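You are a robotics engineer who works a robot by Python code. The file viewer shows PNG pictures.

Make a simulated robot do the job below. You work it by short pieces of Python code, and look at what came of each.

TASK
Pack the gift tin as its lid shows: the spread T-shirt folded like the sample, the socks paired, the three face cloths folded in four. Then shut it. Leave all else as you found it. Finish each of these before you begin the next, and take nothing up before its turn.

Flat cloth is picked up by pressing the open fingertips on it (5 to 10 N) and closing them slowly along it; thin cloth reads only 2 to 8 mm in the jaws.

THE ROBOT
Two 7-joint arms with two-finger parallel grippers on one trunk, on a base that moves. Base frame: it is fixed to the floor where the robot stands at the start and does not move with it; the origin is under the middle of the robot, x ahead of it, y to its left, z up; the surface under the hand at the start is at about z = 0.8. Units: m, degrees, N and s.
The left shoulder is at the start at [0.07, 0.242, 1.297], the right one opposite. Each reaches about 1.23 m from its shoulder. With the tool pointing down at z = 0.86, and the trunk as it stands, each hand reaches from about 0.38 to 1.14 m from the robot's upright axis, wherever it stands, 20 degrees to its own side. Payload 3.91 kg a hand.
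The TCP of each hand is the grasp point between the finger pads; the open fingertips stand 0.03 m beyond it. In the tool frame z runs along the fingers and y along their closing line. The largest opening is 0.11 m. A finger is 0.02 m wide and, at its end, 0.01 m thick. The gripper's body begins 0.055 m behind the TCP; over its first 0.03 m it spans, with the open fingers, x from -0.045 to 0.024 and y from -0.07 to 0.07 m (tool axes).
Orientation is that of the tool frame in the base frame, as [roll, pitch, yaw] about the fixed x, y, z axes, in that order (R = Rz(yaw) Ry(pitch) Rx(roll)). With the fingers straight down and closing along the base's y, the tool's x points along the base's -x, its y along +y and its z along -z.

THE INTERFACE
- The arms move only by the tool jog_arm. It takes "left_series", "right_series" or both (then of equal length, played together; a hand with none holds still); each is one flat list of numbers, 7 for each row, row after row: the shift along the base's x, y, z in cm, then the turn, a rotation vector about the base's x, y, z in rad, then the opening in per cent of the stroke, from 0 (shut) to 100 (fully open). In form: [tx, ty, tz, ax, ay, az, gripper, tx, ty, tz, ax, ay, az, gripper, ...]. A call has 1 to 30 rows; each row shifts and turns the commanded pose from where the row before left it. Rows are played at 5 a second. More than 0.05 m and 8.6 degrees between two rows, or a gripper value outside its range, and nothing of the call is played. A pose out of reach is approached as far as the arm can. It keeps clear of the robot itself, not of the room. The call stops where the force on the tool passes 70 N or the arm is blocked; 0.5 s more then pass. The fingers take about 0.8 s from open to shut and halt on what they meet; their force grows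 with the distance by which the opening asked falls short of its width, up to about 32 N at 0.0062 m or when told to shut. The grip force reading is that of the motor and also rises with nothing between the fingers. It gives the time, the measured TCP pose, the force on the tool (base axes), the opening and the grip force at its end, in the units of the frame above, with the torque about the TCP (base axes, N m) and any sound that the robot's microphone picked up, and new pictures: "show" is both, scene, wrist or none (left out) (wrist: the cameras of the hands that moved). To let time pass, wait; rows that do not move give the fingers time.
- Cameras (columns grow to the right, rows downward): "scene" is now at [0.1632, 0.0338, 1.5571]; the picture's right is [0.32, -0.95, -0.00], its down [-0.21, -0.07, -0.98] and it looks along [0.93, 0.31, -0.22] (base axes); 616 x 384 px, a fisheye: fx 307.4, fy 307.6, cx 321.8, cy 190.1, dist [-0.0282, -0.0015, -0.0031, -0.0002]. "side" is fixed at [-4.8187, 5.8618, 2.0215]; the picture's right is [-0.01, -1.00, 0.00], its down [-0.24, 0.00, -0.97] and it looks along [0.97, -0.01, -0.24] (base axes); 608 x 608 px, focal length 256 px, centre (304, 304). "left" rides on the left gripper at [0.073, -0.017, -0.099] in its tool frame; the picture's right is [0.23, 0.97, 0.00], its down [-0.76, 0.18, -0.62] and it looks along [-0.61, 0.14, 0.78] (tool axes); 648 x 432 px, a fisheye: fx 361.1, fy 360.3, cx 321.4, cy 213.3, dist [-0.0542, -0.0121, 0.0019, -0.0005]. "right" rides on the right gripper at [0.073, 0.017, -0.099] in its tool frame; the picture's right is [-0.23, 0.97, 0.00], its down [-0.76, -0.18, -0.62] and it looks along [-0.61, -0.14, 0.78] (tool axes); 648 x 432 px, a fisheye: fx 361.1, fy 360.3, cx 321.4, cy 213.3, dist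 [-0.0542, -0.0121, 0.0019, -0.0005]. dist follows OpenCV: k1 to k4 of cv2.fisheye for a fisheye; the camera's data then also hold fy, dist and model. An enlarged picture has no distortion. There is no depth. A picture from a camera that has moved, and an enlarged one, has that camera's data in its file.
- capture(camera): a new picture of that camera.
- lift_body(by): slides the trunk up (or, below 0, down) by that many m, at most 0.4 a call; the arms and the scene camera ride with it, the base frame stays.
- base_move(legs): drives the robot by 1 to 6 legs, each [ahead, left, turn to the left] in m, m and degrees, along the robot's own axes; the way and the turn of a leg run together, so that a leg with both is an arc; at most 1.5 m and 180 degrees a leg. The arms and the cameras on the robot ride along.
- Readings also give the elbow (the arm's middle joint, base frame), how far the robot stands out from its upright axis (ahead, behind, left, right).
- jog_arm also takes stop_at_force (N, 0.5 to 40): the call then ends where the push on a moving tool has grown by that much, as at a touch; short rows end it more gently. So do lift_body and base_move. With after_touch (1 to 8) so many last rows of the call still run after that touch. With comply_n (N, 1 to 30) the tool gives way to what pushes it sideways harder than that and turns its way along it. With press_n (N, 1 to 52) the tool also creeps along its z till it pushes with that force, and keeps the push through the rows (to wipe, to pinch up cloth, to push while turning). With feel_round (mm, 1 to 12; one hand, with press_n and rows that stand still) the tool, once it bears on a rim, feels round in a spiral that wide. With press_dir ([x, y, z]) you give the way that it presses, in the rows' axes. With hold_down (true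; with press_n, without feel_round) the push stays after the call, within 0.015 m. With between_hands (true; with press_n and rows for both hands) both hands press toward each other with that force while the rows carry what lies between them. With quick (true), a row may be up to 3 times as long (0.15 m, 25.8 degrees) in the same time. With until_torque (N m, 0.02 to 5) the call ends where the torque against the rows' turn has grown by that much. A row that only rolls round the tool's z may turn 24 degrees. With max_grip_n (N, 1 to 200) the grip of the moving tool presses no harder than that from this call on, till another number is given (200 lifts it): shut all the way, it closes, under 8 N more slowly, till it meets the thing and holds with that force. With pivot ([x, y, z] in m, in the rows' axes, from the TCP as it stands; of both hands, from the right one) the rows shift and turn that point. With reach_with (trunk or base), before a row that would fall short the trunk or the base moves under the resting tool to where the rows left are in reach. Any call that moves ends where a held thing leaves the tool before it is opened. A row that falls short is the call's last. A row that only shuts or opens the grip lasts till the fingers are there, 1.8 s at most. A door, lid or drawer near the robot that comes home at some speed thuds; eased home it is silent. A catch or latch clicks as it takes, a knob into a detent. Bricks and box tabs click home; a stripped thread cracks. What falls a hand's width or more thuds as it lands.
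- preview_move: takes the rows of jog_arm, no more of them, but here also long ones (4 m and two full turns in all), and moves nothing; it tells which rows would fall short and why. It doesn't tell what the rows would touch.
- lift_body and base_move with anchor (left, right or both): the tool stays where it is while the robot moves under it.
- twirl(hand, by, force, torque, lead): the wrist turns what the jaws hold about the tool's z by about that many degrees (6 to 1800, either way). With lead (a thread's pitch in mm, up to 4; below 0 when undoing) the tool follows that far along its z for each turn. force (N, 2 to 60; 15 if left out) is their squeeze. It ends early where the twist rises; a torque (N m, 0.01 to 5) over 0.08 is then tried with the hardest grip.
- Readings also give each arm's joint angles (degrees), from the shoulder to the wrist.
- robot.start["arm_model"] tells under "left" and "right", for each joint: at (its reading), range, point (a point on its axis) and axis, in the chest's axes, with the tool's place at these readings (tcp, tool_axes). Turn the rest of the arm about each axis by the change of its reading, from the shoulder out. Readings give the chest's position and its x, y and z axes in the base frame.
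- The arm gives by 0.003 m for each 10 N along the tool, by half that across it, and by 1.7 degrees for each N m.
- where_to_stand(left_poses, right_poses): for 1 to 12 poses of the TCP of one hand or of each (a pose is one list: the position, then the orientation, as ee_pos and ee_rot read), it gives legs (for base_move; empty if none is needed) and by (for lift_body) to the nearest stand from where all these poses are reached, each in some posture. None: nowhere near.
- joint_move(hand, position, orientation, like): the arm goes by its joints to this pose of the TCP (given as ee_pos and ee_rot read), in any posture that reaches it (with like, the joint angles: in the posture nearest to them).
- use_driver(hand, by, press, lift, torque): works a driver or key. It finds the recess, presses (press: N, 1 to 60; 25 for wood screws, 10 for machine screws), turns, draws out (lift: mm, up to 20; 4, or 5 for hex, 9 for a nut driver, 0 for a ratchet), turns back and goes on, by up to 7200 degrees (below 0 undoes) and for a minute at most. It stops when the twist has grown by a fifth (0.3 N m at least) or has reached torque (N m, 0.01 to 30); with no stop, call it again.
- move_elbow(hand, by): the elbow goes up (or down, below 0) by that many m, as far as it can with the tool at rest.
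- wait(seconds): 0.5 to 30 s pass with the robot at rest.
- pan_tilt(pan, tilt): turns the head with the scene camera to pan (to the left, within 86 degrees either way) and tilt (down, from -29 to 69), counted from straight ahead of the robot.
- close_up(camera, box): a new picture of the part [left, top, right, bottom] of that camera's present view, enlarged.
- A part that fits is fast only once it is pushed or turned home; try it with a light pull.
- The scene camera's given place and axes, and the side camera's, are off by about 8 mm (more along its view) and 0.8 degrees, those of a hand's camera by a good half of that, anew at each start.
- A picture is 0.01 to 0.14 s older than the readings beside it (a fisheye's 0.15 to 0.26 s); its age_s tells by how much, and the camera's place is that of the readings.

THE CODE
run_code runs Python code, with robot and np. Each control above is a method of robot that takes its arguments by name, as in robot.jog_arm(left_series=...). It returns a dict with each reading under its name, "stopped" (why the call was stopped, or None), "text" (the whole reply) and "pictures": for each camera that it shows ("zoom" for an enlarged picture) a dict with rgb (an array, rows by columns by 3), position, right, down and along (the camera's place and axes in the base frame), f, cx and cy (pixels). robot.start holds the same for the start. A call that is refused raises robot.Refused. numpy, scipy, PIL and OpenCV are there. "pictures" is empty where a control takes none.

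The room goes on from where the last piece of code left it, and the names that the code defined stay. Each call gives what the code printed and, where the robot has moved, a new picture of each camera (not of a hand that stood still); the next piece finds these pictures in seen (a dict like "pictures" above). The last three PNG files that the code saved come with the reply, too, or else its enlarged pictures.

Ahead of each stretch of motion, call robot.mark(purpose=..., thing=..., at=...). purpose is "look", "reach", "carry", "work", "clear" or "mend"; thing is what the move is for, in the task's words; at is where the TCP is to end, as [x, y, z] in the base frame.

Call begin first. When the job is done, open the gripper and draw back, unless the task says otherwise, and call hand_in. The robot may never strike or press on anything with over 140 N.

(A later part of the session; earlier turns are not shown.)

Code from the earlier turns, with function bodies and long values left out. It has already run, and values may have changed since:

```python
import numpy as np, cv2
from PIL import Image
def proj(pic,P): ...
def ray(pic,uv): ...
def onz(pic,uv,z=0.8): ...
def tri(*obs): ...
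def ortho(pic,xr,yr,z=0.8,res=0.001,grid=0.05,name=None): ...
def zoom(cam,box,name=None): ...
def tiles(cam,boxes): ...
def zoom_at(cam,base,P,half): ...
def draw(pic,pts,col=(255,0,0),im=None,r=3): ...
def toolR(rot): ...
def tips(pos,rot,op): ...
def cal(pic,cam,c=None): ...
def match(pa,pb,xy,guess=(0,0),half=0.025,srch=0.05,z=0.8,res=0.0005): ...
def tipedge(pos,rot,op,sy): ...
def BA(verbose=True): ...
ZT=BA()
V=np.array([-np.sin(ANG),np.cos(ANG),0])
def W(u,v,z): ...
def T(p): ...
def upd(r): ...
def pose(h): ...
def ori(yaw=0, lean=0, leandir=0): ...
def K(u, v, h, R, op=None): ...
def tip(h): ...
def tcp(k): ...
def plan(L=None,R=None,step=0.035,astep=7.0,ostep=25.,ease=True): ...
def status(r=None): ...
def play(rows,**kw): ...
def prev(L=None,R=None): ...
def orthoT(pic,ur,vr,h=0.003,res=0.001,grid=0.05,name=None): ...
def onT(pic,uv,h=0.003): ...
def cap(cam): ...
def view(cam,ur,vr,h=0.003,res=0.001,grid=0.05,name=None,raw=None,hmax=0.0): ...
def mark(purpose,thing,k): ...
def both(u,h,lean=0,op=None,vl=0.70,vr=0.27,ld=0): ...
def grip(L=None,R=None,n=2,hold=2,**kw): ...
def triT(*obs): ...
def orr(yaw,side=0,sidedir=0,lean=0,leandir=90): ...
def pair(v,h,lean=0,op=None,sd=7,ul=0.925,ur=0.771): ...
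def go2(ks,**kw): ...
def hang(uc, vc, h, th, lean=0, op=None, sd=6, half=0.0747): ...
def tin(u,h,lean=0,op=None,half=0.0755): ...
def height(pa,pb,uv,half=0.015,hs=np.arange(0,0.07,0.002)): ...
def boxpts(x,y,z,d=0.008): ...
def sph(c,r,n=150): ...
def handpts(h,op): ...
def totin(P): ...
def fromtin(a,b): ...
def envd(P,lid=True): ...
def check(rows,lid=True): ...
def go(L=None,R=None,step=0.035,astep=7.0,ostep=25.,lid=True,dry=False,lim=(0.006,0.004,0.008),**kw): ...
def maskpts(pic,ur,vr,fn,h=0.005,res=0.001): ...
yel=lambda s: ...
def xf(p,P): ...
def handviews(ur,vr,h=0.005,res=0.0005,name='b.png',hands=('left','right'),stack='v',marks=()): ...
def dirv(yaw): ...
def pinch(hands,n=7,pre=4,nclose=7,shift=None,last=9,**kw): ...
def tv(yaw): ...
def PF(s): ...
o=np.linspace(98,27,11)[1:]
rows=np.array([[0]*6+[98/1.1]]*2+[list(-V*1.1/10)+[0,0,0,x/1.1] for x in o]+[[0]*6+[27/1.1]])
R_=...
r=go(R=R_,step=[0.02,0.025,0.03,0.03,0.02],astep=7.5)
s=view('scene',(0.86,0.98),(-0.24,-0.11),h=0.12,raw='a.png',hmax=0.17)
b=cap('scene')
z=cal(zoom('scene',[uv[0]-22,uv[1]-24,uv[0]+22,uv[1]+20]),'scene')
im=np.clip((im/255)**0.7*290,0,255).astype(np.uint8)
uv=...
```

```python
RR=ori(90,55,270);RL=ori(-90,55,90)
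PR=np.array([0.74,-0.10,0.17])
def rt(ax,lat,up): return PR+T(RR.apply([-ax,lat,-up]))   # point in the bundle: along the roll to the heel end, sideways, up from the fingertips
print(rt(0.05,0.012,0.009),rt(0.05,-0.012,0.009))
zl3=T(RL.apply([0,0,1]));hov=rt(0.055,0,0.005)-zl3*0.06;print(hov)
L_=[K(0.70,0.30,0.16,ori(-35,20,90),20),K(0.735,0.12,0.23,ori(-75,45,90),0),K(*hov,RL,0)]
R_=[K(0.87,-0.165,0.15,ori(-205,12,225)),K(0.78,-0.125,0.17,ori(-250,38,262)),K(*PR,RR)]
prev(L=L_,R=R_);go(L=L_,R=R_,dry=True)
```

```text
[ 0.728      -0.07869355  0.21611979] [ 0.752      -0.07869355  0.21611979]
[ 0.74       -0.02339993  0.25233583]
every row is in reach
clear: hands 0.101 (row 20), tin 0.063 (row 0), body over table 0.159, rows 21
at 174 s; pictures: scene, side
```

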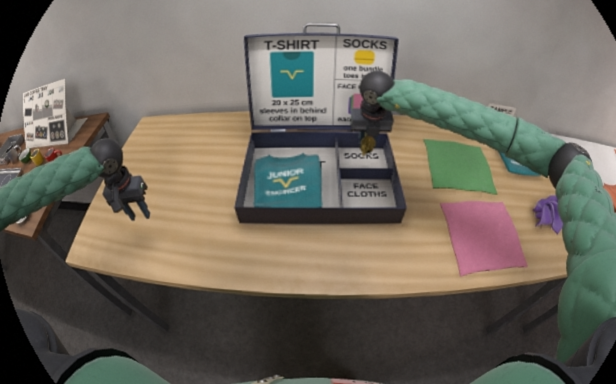

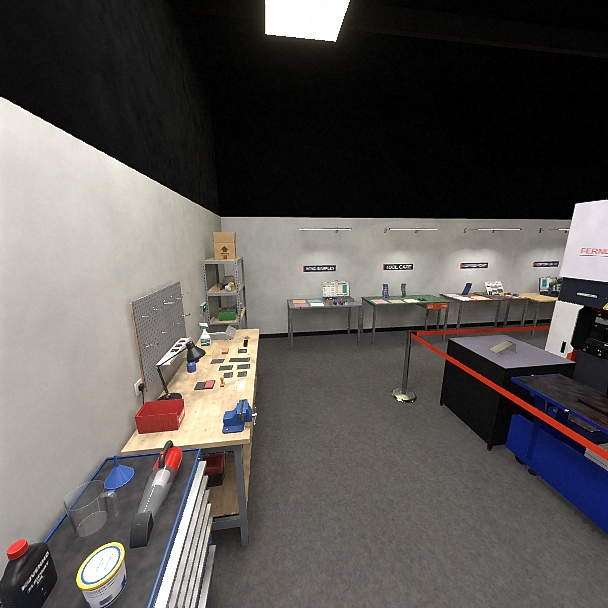

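```python
hov[0]=0.748
L_=[K(0.70,0.30,0.16,ori(-35,20,90),20),K(0.735,0.12,0.23,ori(-75,45,90),0),K(*hov,RL,0)]
R_=[K(0.87,-0.165,0.15,ori(-205,12,225),19),K(0.78,-0.125,0.17,ori(-250,38,262),19),K(*PR,RR,19)]
mark('mend','socks',L_[-1])
r=go(L=L_,R=R_,step=[0.035,0.035,0.025],astep=6.5);status(r)
def bright(pic,name,g=0.7):
    im=np.clip((pic['rgb']/255.)**g*280,0,255).astype(np.uint8);Image.fromarray(im).save(name)
def zat(cam,uvh,half,name=None):
    b=cap(cam);z=cal(zoom_at(cam,b,W(uvh[0],uvh[1],ZT+uvh[2]),half),cam)
    if name: bright(z,name)
    return z
zs=zat('scene',rt(0.03,0,0.015),32,'a.png');zl_=zat('left',rt(0.03,0,0.015),90,'b.png')
```

```text
clear: hands 0.101 (row 23), tin 0.063 (row 0), body over table 0.159, rows 24
left tip [ 0.7491 -0.0227  0.2528] F [0.4, 0.0, 0.4] op 0.0 g 25.2 q [62.8, 50.5, -70.8, 120.1, 101.4, -47.2, -34.4] elb [0.5  0.6  1.14]
right tip [ 0.7405 -0.0996  0.1691] F [-0.2, 1.0, -0.7] op 0.0187 g 2.0 q [46.9, 52.0, -61.0, 119.0, -83.1, 49.7, 138.5] elb [ 0.45 -0.69  1.07]
stopped None clock 179.5 ["left joints allow a turn about the tool's z of: [130.0, -250.0]", "right joints allow a turn about the tool's z of: [30.0, -310.0]"]
at 180 s; pictures: scene, right, left, side, a.png, b.png
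```

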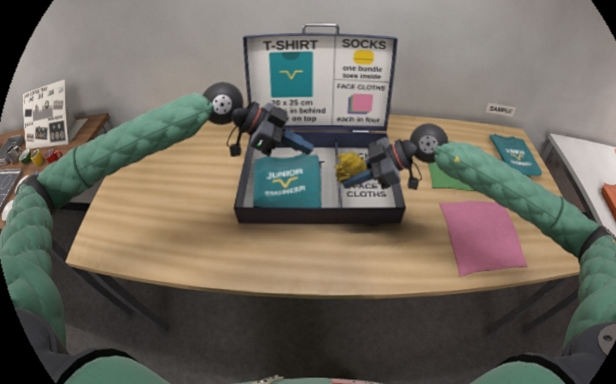

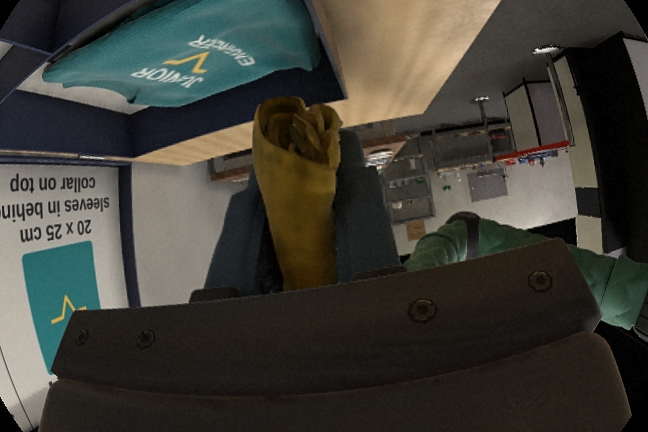

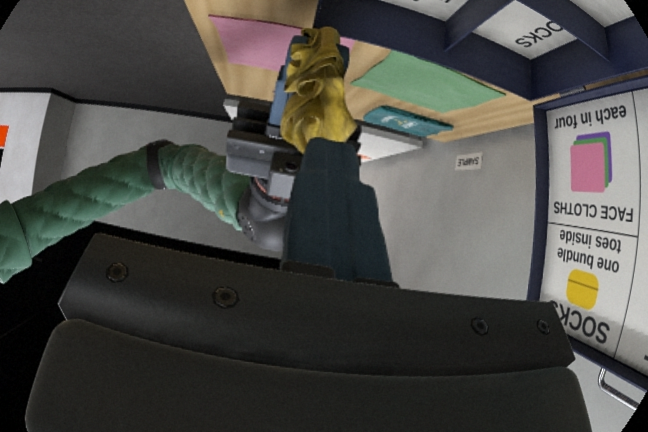

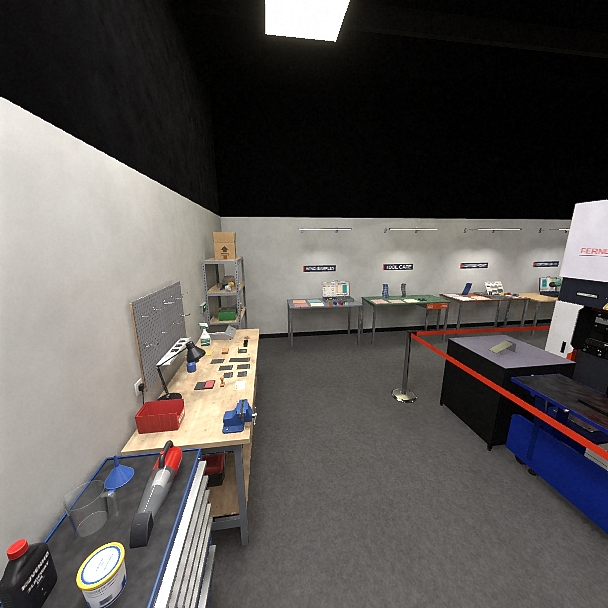

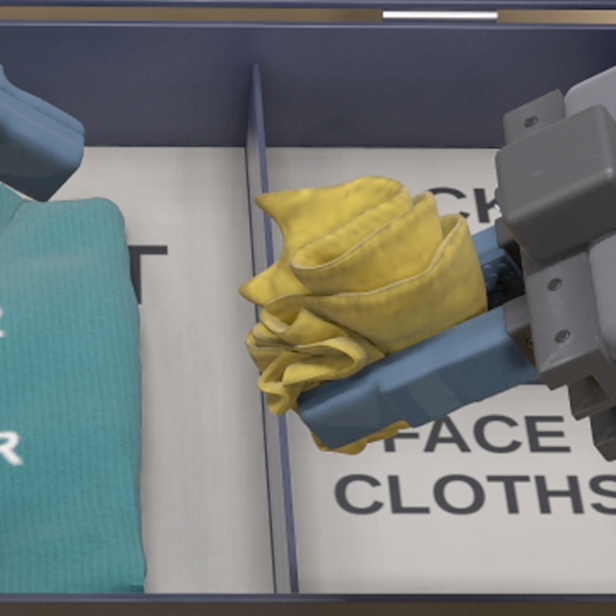

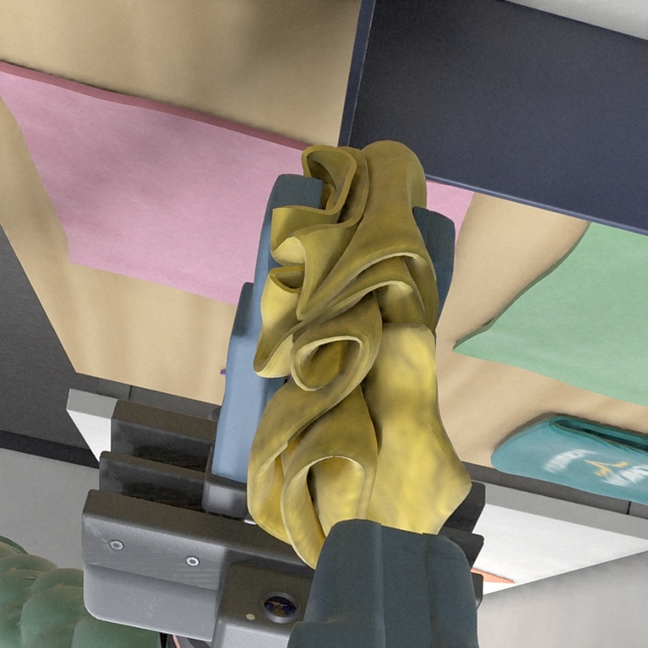

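```python
def inb(q):
    p=tip('right');_,Rr=pose('right');d=Rr.inv().apply(W(*(np.array(q)-p)));return np.array([-d[0],d[1],-d[2]]).round(4)
def epi(pa,uv,pb,im,col=(255,0,0)):
    d=ray(pa,uv)[0];P=pa['position']+d*np.linspace(0.55,0.85,120)[:,None]
    for q in proj(pb,P): cv2.circle(im,(int(q[0]),int(q[1])),1,col,-1)
im=np.clip((zl_['rgb']/255.)**0.7*280,0,255).astype(np.uint8).copy()
for uv,c in(((255,197),(255,0,0)),((240,290),(0,0,255)),((385,178),(0,160,0)),((292,262),(255,0,255)),((246,340),(0,200,200))): epi(zs,uv,zl_,im,c)
Image.fromarray(im).save('a.png')
```

```text
at 180 s; pictures: a.png
```

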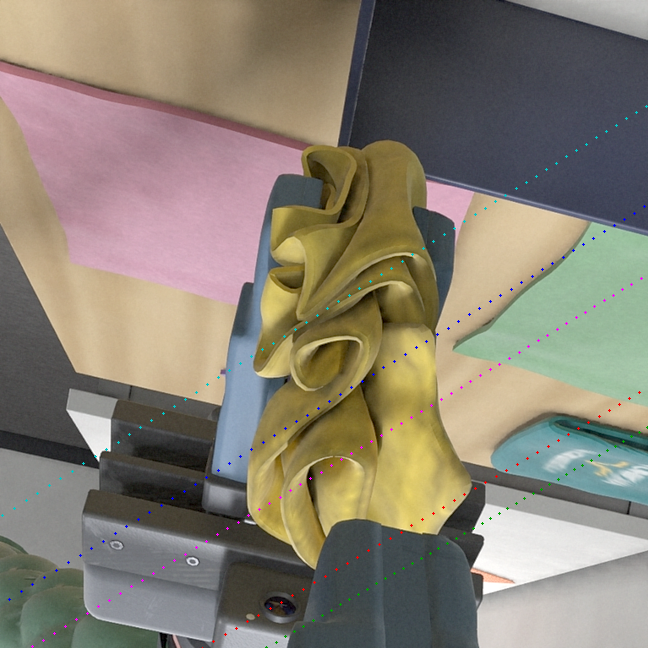

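```python
for a,b in(((255,197),(470,487)),((240,290),(434,332)),((240,290),(365,378)),((292,262),(350,460)),((246,340),(415,255)),((385,178),(420,540))):
    q,e=triT((zs,a),(zl_,b));print(a,b,q,inb(q),e)
```

```text
(255, 197) (470, 487) [ 0.7708 -0.0792  0.2234] [ 0.056  -0.0306  0.0145] [0.0004 0.0004]
(240, 290) (434, 332) [ 0.7571 -0.0758  0.1968] [ 0.0362 -0.0167 -0.0036] [0.0004 0.0004]
(240, 290) (365, 378) [ 0.7455 -0.075   0.2085] [ 0.0463 -0.0052  0.0026] [0.0001 0.0001]
(292, 262) (350, 460) [ 0.7465 -0.0902  0.2206] [ 0.0474 -0.0063  0.022 ] [0.0005 0.0005]
(246, 340) (415, 255) [ 0.7505 -0.0784  0.1821] [ 0.0228 -0.01   -0.0099] [0.0001 0.0001]
(385, 178) (420, 540) [ 0.7702 -0.1185  0.231 ] [ 0.0395 -0.0301  0.051 ] [0.0019 0.0019]
at 180 s; pictures: none, as the robot has not moved
```

```python
mark('mend','socks',K(0.615,-0.10,0.008,ori(-180)))
L_=[K(0.72,0.06,0.23,ori(-80,40,90),0),K(0.66,0.16,0.16,ori(-50,15,90),20),K(0.63,0.19,0.12,ori(-30),30),K(0.63,0.19,0.11,ori(-30),30)]
R_=[K(0.69,-0.10,0.15,ori(-240,36,270)),K(0.635,-0.10,0.09,ori(-200,12,270)),K(0.617,-0.10,0.04,ori(-180)),K(0.615,-0.10,0.007,ori(-180))]
prev(L=L_,R=R_)
r=go(L=L_,R=R_,step=[0.03,0.03,0.025,0.012],astep=7);status(r)
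p0=tip('right')
r=go(R=[K(0.615,-0.106,0.005,ori(-180),40),K(0.615,-0.112,0.005,ori(-180),70),K(0.615,-0.112,0.04,ori(-180),78),K(0.615,-0.118,0.075,ori(-180),78)],step=[0.006,0.006,0.018,0.02],ostep=10);status(r)
zs=zat('scene',(0.61,-0.10,0.03),32,'a.png');zr_=zat('right',(0.61,-0.10,0.03),130,'b.png')
```

```text
every row is in reach
clear: hands 0.108 (row 0), tin 0.056 (row 19), body over table 0.092, rows 20
left tip [0.6291 0.19   0.1104] F [0.0, -0.2, 0.1] op 0.03 g 0.1 q [67.5, 60.5, -87.0, 133.4, 69.9, -85.7, 42.9] elb [0.44 0.65 1.19]
right tip [ 0.6145 -0.1003  0.0079] F [0.2, 0.2, 0.0] op 0.0187 g 1.4 q [60.6, 39.2, -92.1, 125.6, -121.1, 86.6, 88.4] elb [ 0.56 -0.6   1.08]
stopped None clock 185.8 ["left joints allow a turn about the tool's z of: [220.0, -130.0]", "right joints allow a turn about the tool's z of: [110.0, -280.0]"]
clear: hands 0.158 (row 0), tin 0.054 (row 2), body over table 0.090, rows 11
left tip [0.6291 0.1901 0.1104] F [-0.1, 0.1, 0.1] op 0.03 g 0.1 q [67.6, 60.6, -87.0, 133.4, 69.9, -85.7, 42.9] elb [0.44 0.65 1.19]
right tip [ 0.6156 -0.1176  0.075 ] F [0.0, -0.1, 0.2] op 0.0774 g 0.0 q [64.5, 41.7, -88.8, 129.9, -114.9, 90.2, 88.7] elb [ 0.56 -0.62  1.12]
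stopped None clock 188.5 ["right joints allow a turn about the tool's z of: [100.0, -270.0]"]
at 188 s; pictures: scene, right, left, side, a.png, b.png
```

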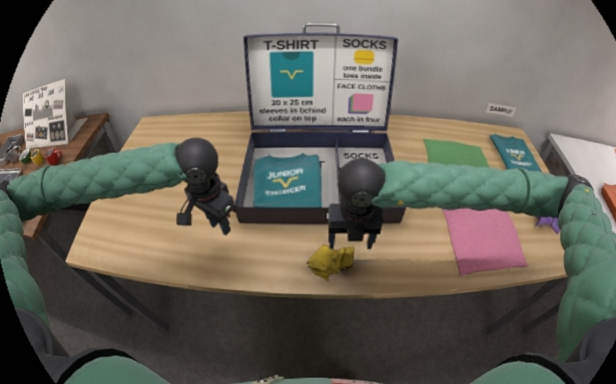

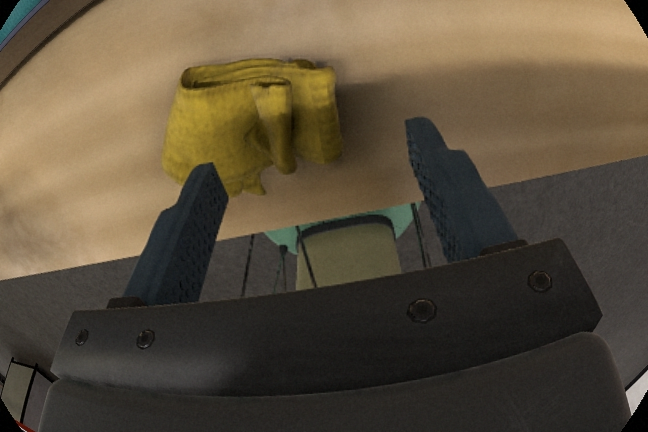

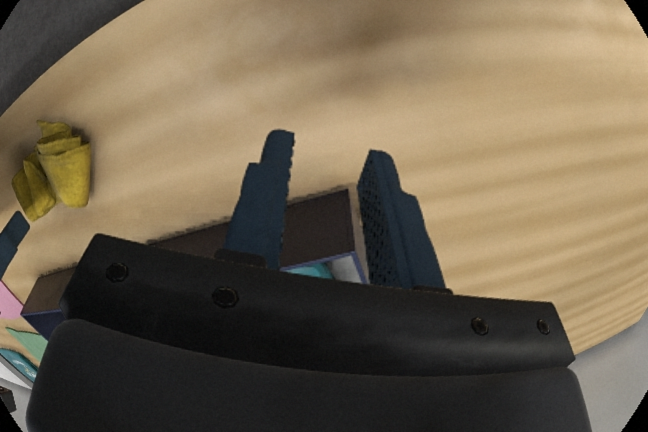

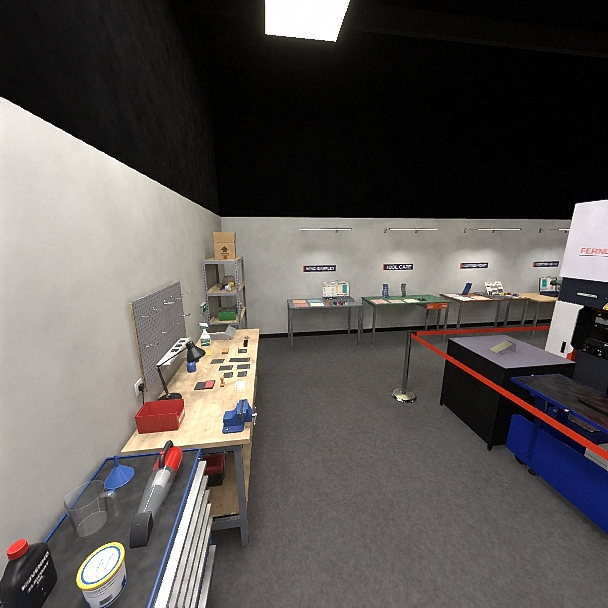

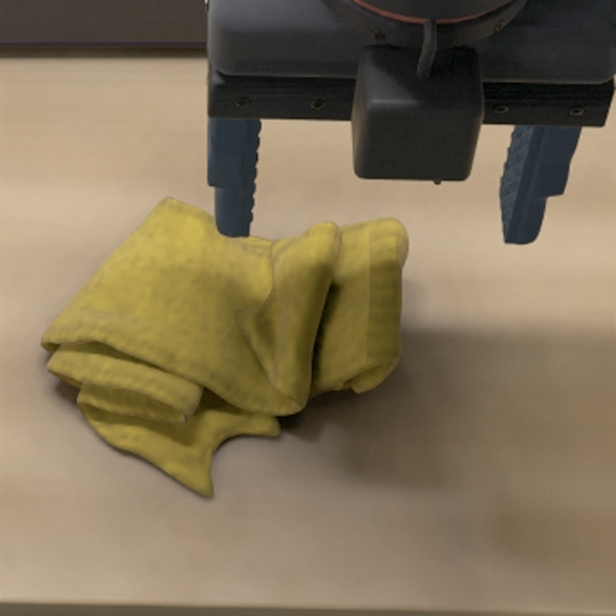

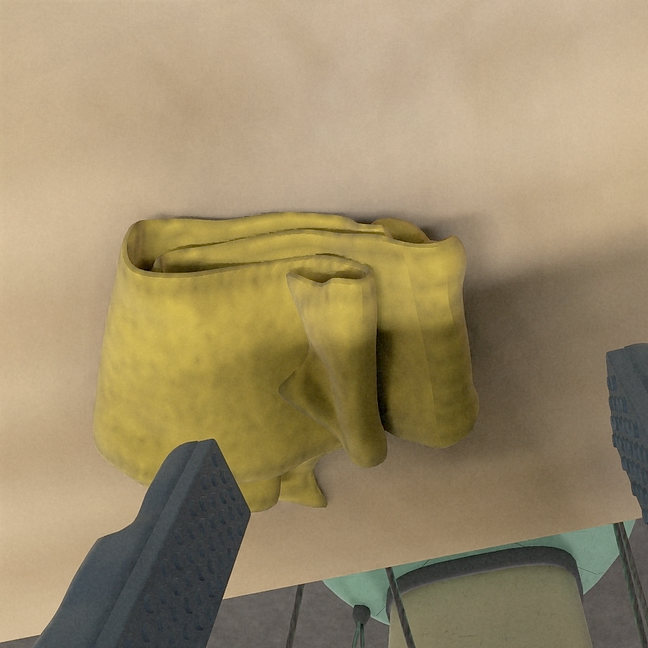

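```python
def bo(pic,ur,vr,h,res=0.0003,grid=0.02):
    im=orthoT(pic,ur,vr,h=h,res=res,grid=grid);return np.clip((im/255.)**0.75*275,0,255).astype(np.uint8)
Image.fromarray(np.hstack([bo(zs,(0.54,0.68),(-0.15,0.0),0.015),bo(zr_,(0.54,0.68),(-0.15,0.0),0.015)])).save('a.png')
zl_=zat('left',(0.61,-0.08,0.02),75,'b.png')
for a,b in(((330,224),(372,272)),((240,315),(279,388)),((212,496),(326,506)),((170,198),(128,235)),((400,220),(462,240)),((295,412),(370,466)),((372,390),(445,446))):
    print(a,b,triT((zs,a),(zr_,b)))
```

```text
(330, 224) (372, 272) (array([ 0.6373, -0.1099,  0.0333]), array([0.0024, 0.0024]))
(240, 315) (279, 388) (array([ 0.6097, -0.0775,  0.0229]), array([0.0006, 0.0006]))
(212, 496) (326, 506) (array([ 0.5561, -0.0694,  0.0031]), array([0.0001, 0.0001]))
(170, 198) (128, 235) (array([ 0.6551, -0.0549,  0.0191]), array([0.0001, 0.0001]))
(400, 220) (462, 240) (array([ 0.6393, -0.1324,  0.0344]), array([0.0016, 0.0016]))
(295, 412) (370, 466) (array([ 0.5777, -0.0942,  0.0198]), array([0.0013, 0.0013]))
(372, 390) (445, 446) (array([ 0.5827, -0.1184,  0.0258]), array([0.0013, 0.0013]))
at 188 s; pictures: a.png, b.png
```

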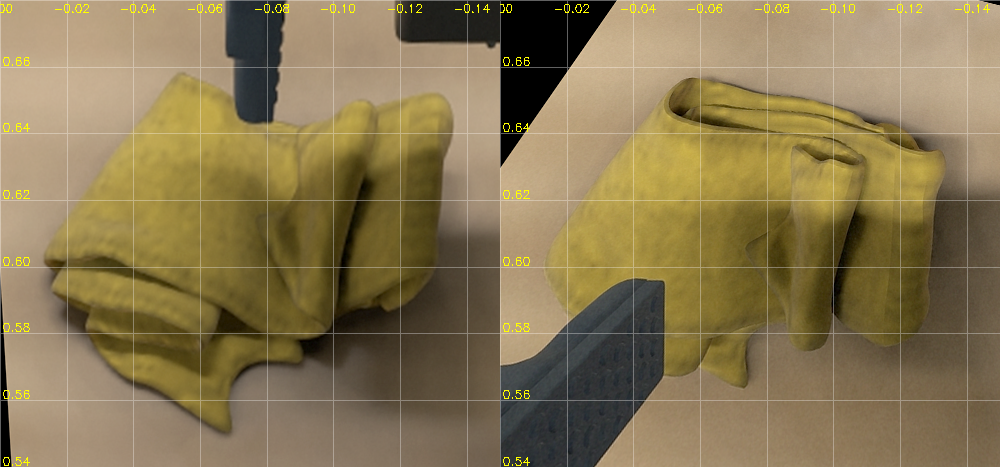

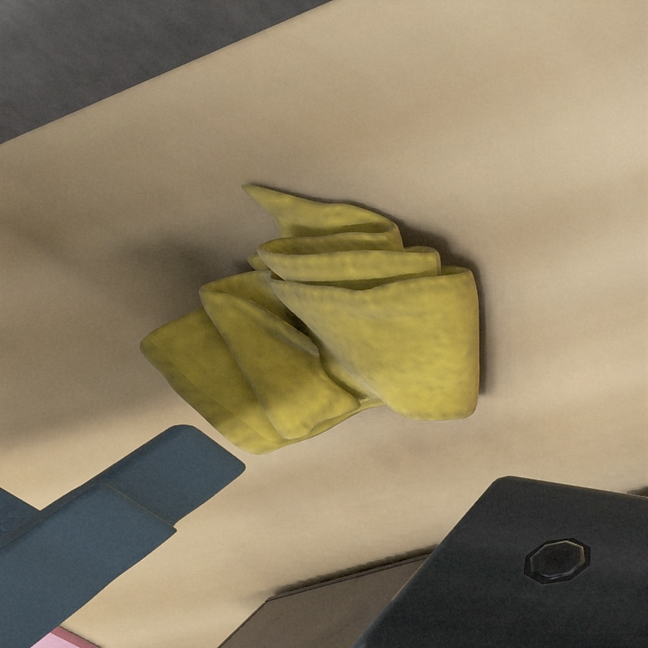

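```python
mark('mend','socks',K(0.563,-0.06,0.001,ori(-180)))
r=go(R=[K(0.575,-0.075,0.06,ori(-180),40),K(0.563,-0.060,0.03,ori(-180),34),K(0.563,-0.060,0.005,ori(-180),34)],step=[0.025,0.02,0.015],ostep=18)
r=pinch(['right'],n=6,pre=3,nclose=7,last=9)
zs=zat('scene',(0.60,-0.07,0.02),32,'a.png');zl_=zat('left',(0.60,-0.07,0.02),75,'b.png')
```

```text
clear: hands 0.116 (row 4), tin 0.087 (row 7), body over table 0.090, rows 8
left tip [0.6291 0.1901 0.1104] F [-0.1, -0.1, -0.2] op 0.03 g 0.1 q [67.6, 60.4, -87.0, 133.4, 69.9, -85.7, 42.9] elb [0.44 0.65 1.19]
right tip [ 5.636e-01 -5.980e-02 -1.000e-04] F [-0.1, 1.1, 5.6] op 0.003 g 32.4 q [58.4, 34.7, -94.1, 128.2, -125.0, 89.0, 94.9] elb [ 0.57 -0.56  1.05]
stopped None clock 199.2 ["right joints allow a turn about the tool's z of: [100.0, -290.0]"]
at 199 s; pictures: scene, right, side, a.png, b.png
```

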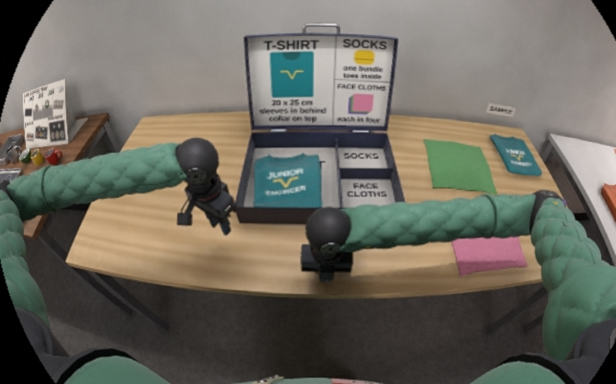

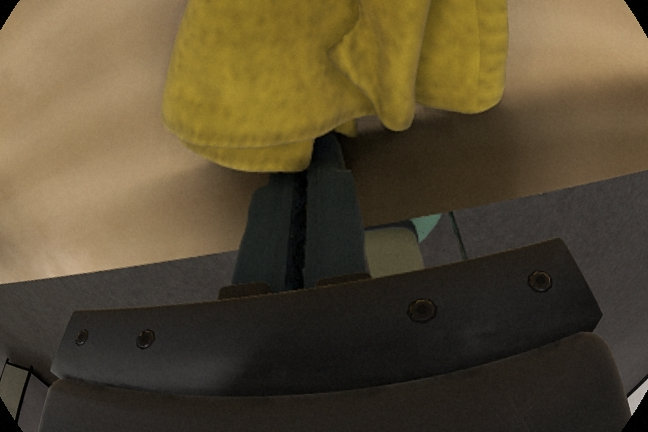

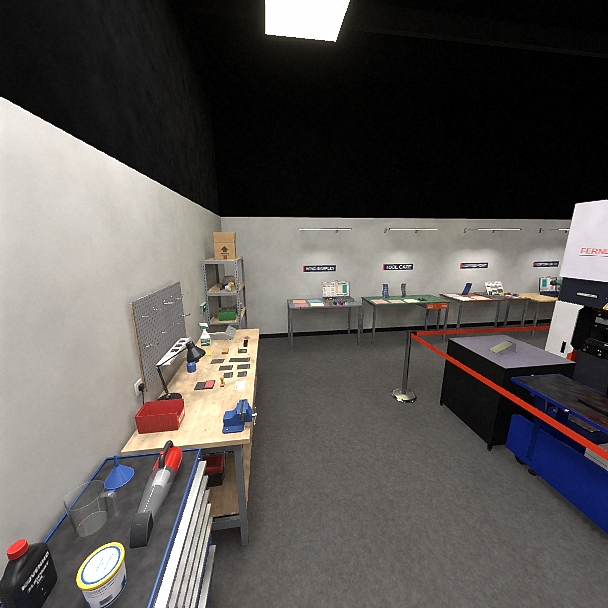

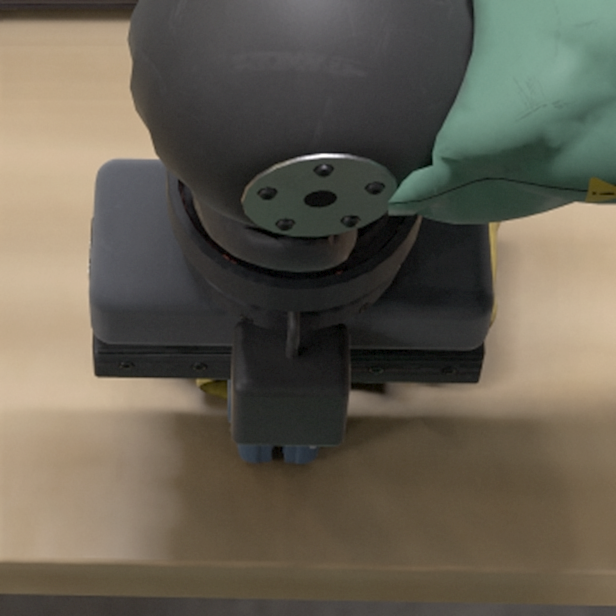

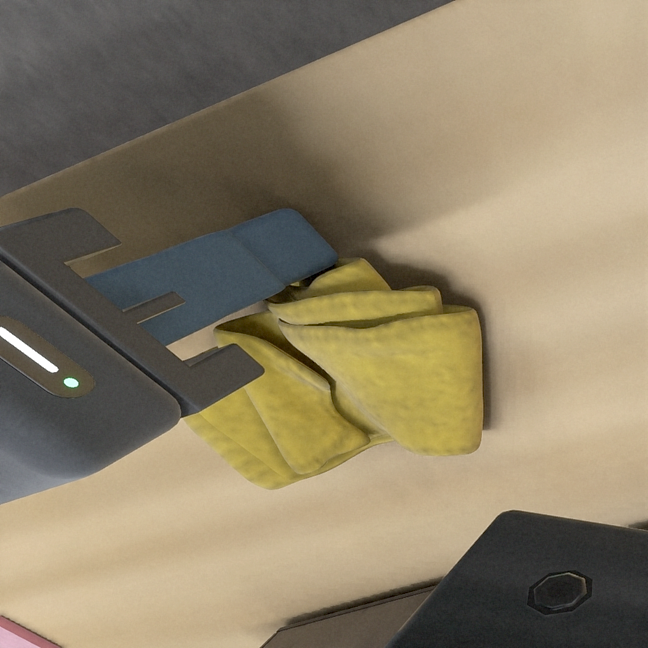

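```python
r=go(R=[K(0.551,-0.073,0.008,ori(-180)),K(0.545,-0.086,0.022,ori(-180)),K(0.553,-0.092,0.045,ori(-180))],step=0.009);status(r)
zr_=zat('right',(0.585,-0.07,0.02),170,'a.png');zl_=zat('left',(0.59,-0.07,0.02),75,'b.png')
```

```text
clear: hands 0.128 (row 0), tin 0.088 (row 0), body over table 0.086, rows 9
left tip [0.6291 0.1901 0.1104] F [0.0, -0.1, 0.0] op 0.03 g 0.1 q [67.5, 60.5, -87.0, 133.4, 69.9, -85.7, 42.9] elb [0.44 0.65 1.19]
right tip [ 0.5521 -0.0926  0.0426] F [-0.1, -0.4, -0.1] op 0.003 g 31.4 q [60.0, 38.8, -91.8, 133.5, -121.6, 91.2, 95.3] elb [ 0.56 -0.59  1.08]
stopped None clock 201.3 ["right joints allow a turn about the tool's z of: [90.0, -290.0]"]
at 202 s; pictures: scene, right, side, a.png, b.png
```

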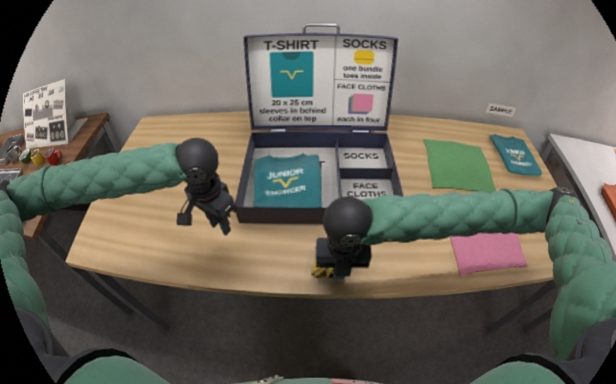

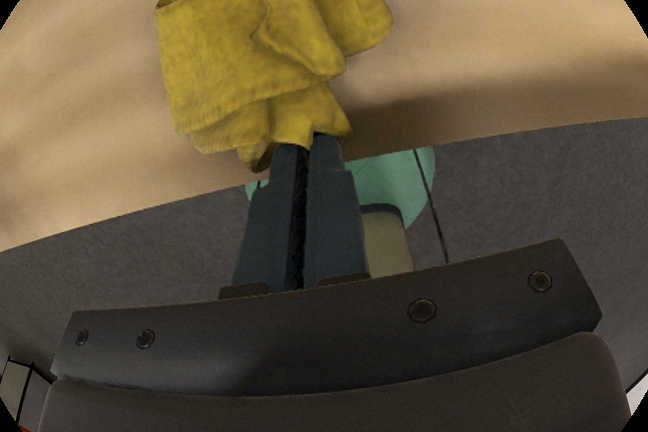

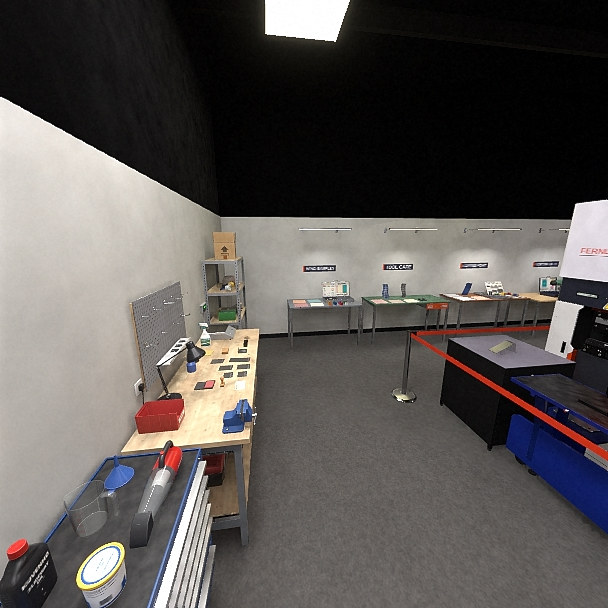

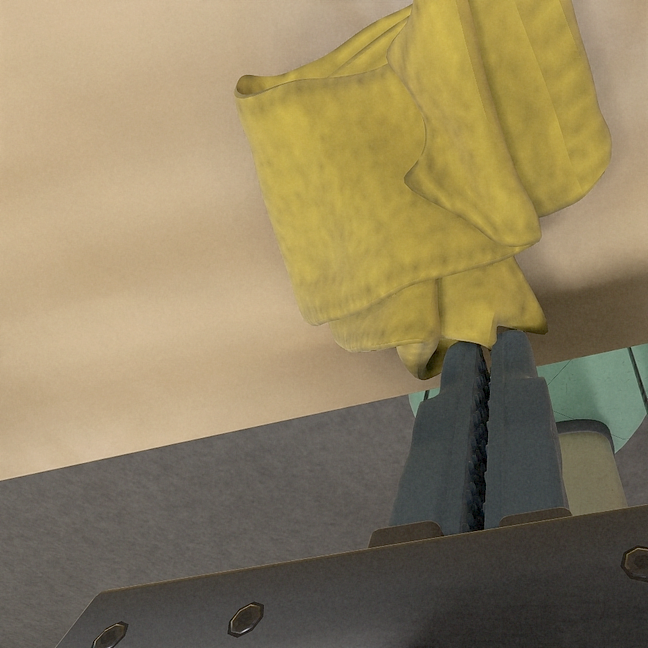

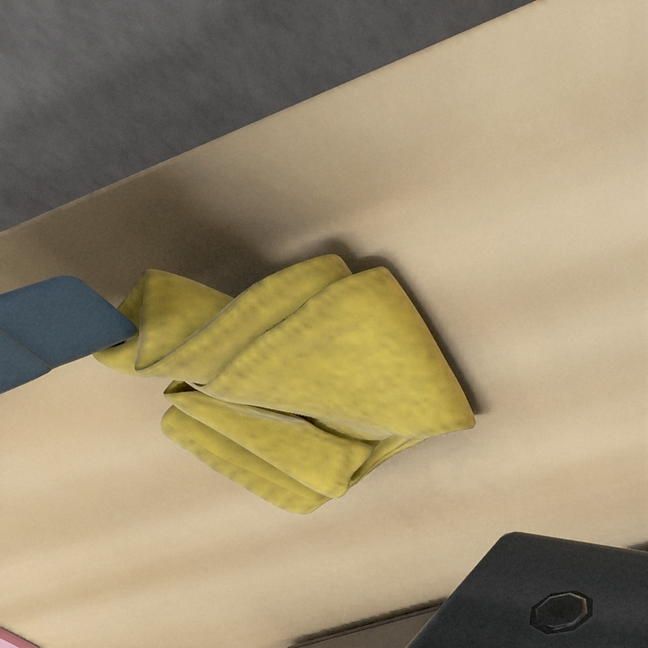

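```python
Image.fromarray(np.hstack([bo(zl_,(0.52,0.68),(-0.16,0.0),0.02),bo(zr_,(0.52,0.68),(-0.16,0.0),0.02)])).save('a.png')
for a,b in(((474,424),(240,88)),((385,268),(305,318)),((335,255),(345,345)),((165,392),(538,238)),((165,425),(590,185)),((305,415),(406,180))):
    print(a,b,triT((zl_,a),(zr_,b)))
```

```text
(474, 424) (240, 88) (array([ 0.6351, -0.0399,  0.0077]), array([0.0011, 0.0011]))
(385, 268) (305, 318) (array([ 0.5697, -0.0223,  0.0064]), array([0.0024, 0.0024]))
(335, 255) (345, 345) (array([ 0.5591, -0.0334,  0.0098]), array([0.0042, 0.0042]))
(165, 392) (538, 238) (array([ 0.583 , -0.113 ,  0.0325]), array([0.0006, 0.0006]))
(165, 425) (590, 185) (array([ 0.5933, -0.1288,  0.0323]), array([0.0011, 0.0011]))
(305, 415) (406, 180) (array([ 0.6058, -0.0807,  0.0265]), array([0.0018, 0.0018]))
at 202 s; pictures: a.png
```

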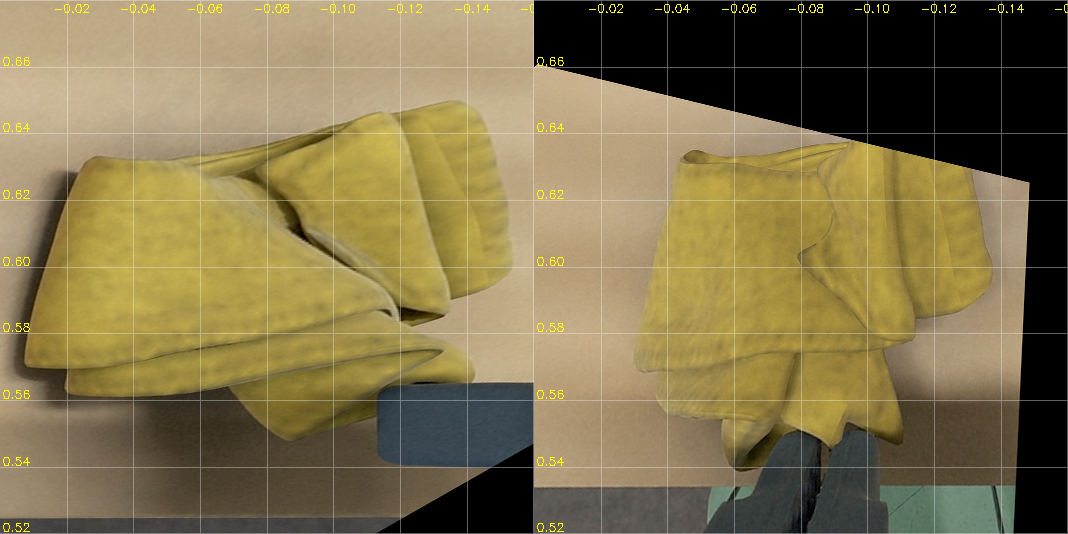

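```python
RP=ori(-90,32,90)
mark('mend','socks',K(0.622,-0.05,0.008,RP))
L_=[K(0.625,0.04,0.08,ori(-75,25,90),10),K(0.622,-0.042,0.04,RP,0),K(0.622,-0.05,0.016,RP,0)]
r=go(L=L_,step=[0.035,0.028,0.014]);status(r)
r=play({'left':np.zeros((4,7))},press_n=4,press_dir=[0,0,-1],hold_down=True);status(r)
r=go(R=[K(0.549,-0.11,0.038,ori(-180)),K(0.549,-0.128,0.036,ori(-180))],step=0.009);status(r)
zr_=zat('right',(0.585,-0.085,0.02),170,'a.png');zl_=zat('left',(0.59,-0.08,0.02),170,'b.png')
```

```text
clear: hands 0.008 (row 10), tin 0.038 (row 13), body over table 0.066, rows 14
left tip [ 0.6229 -0.0506  0.0157] F [0.0, 0.0, 0.3] op 0.0 g 23.8 q [58.3, 44.2, -91.6, 124.6, 62.6, -52.2, -9.9] elb [0.52 0.55 1.08]
right tip [ 0.5522 -0.0931  0.0422] F [-0.2, -0.1, -0.1] op 0.003 g 31.9 q [60.0, 38.7, -91.8, 133.6, -121.6, 91.2, 95.4] elb [ 0.56 -0.59  1.08]
stopped None clock 204.7 ["left joints allow a turn about the tool's z of: [220.0, -230.0]"]
left tip [ 0.6222 -0.0503  0.0109] F [0.0, 0.0, 0.3] op 0.0 g 23.7 q [57.9, 44.2, -91.7, 124.4, 62.3, -51.9, -10.0] elb [0.51 0.55 1.08]
right tip [ 0.5522 -0.093   0.0422] F [-0.2, -0.1, -0.1] op 0.003 g 32.1 q [60.0, 38.7, -91.8, 133.6, -121.6, 91.2, 95.4] elb [ 0.56 -0.59  1.08]
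stopped None clock 206.1 ["left joints allow a turn about the tool's z of: [220.0, -230.0]"]
clear: hands 0.017 (row 0), tin 0.120 (row 5), body over table 0.121, rows 6
left tip [ 0.6222 -0.0503  0.0069] F [0.3, -0.2, 3.4] op 0.0 g 24.0 q [57.6, 44.2, -91.8, 124.0, 62.1, -51.6, -10.3] elb [0.51 0.55 1.08]
right tip [ 0.5489 -0.127   0.0358] F [0.5, -0.1, -0.3] op 0.003 g 32.1 q [59.8, 43.1, -92.8, 134.9, -122.6, 89.2, 93.2] elb [ 0.54 -0.63  1.09]
stopped None clock 208.4 ["right joints allow a turn about the tool's z of: [100.0, -290.0]"]
at 208 s; pictures: scene, right, left, side, a.png, b.png
```

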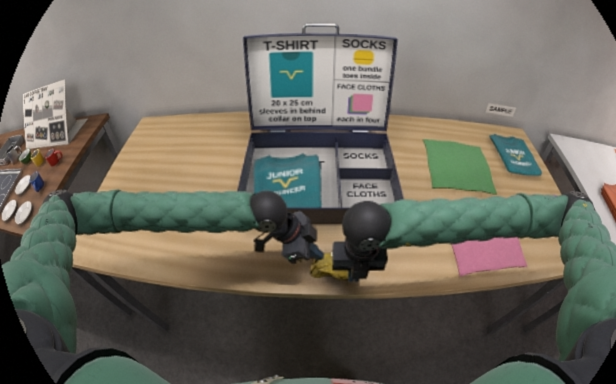

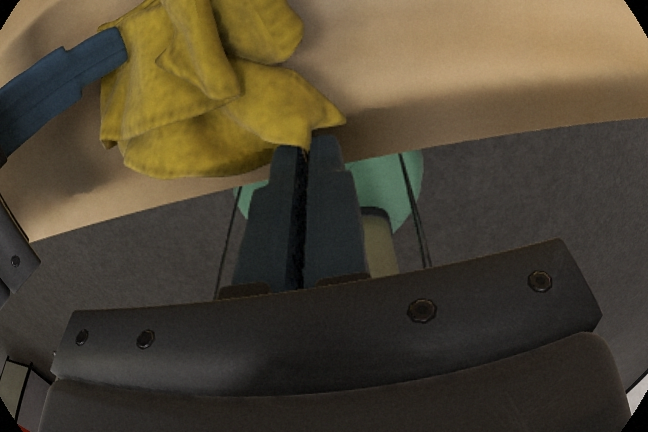

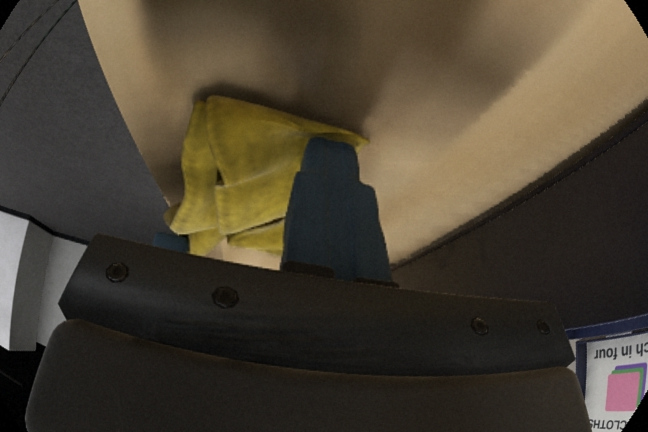

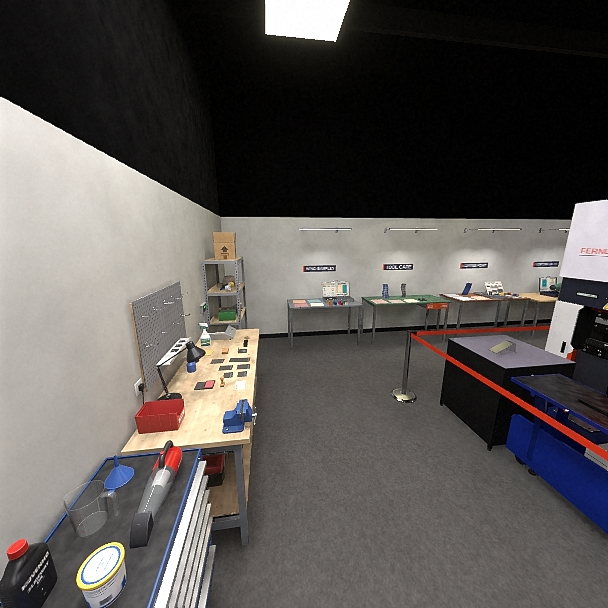

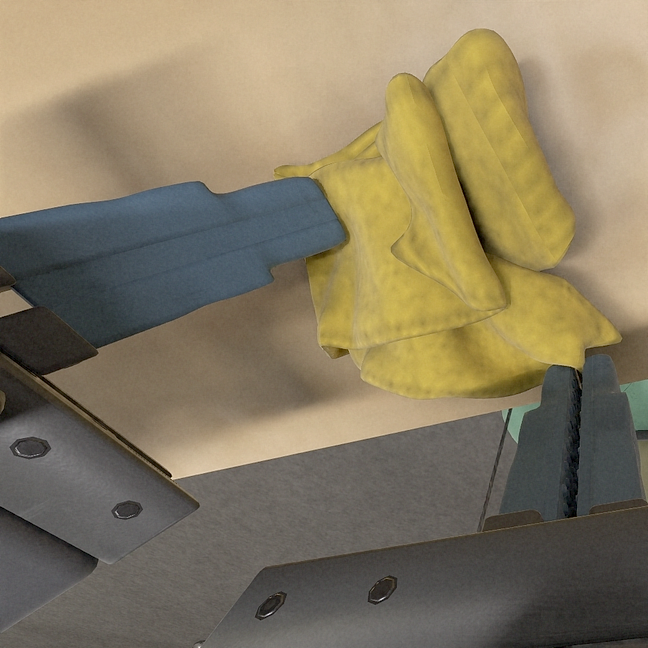

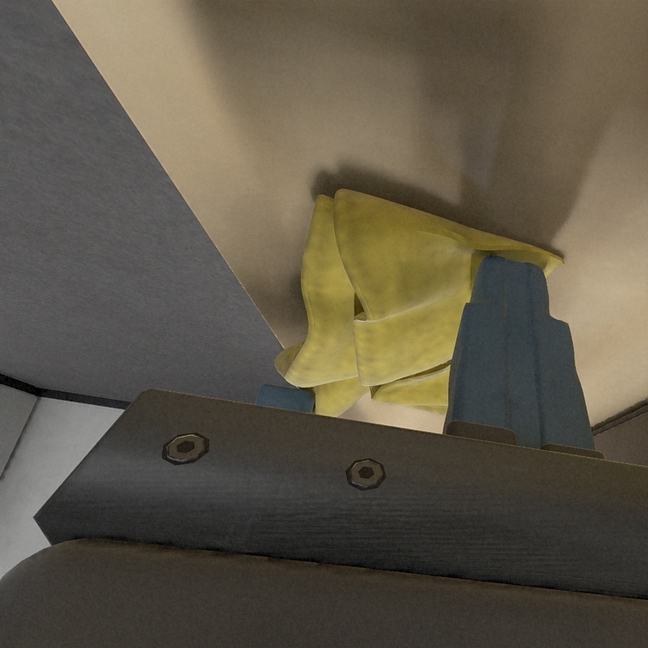

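```python
mark('mend','socks',K(0.622,-0.088,0.034,ori(-180)))
L_=[K(0.622,-0.035,0.035,RP,0),K(0.618,0.02,0.06,RP,10),K(0.61,0.07,0.07,ori(-90,25,90),25),K(0.61,0.09,0.07,ori(-90,25,90),30)]
R_=[K(0.553,-0.125,0.048,ori(-180)),K(0.575,-0.113,0.062,ori(-180,4,0)),K(0.608,-0.097,0.057,ori(-180,10,0)),K(0.622,-0.088,0.038,ori(-180,12,0))]
r=go(L=L_,R=R_,step=[0.014,0.02,0.02,0.012]);status(r)
zr_=zat('right',(0.60,-0.085,0.02),170,'a.png');zl_=zat('left',(0.60,-0.08,0.02),110,'b.png');zs=zat('scene',(0.60,-0.08,0.02),32,'c.png')
```

```text
clear: hands 0.028 (row 1), tin 0.037 (row 0), body over table 0.064, rows 12
left tip [0.6105 0.0906 0.0685] F [0.2, 0.0, -0.3] op 0.031 g 0.1 q [63.8, 59.5, -91.5, 132.3, 70.8, -57.4, -18.4] elb [0.44 0.65 1.16]
right tip [ 0.6219 -0.0888  0.0379] F [-0.3, -0.1, 0.1] op 0.003 g 32.3 q [62.5, 37.2, -88.5, 120.8, -105.0, 89.5, 83.7] elb [ 0.58 -0.58  1.09]
stopped None clock 212.1 ["left joints allow a turn about the tool's z of: [170.0, -190.0]", "right joints allow a turn about the tool's z of: [90.0, -250.0]"]
at 212 s; pictures: scene, right, left, side, a.png, b.png, c.png
```

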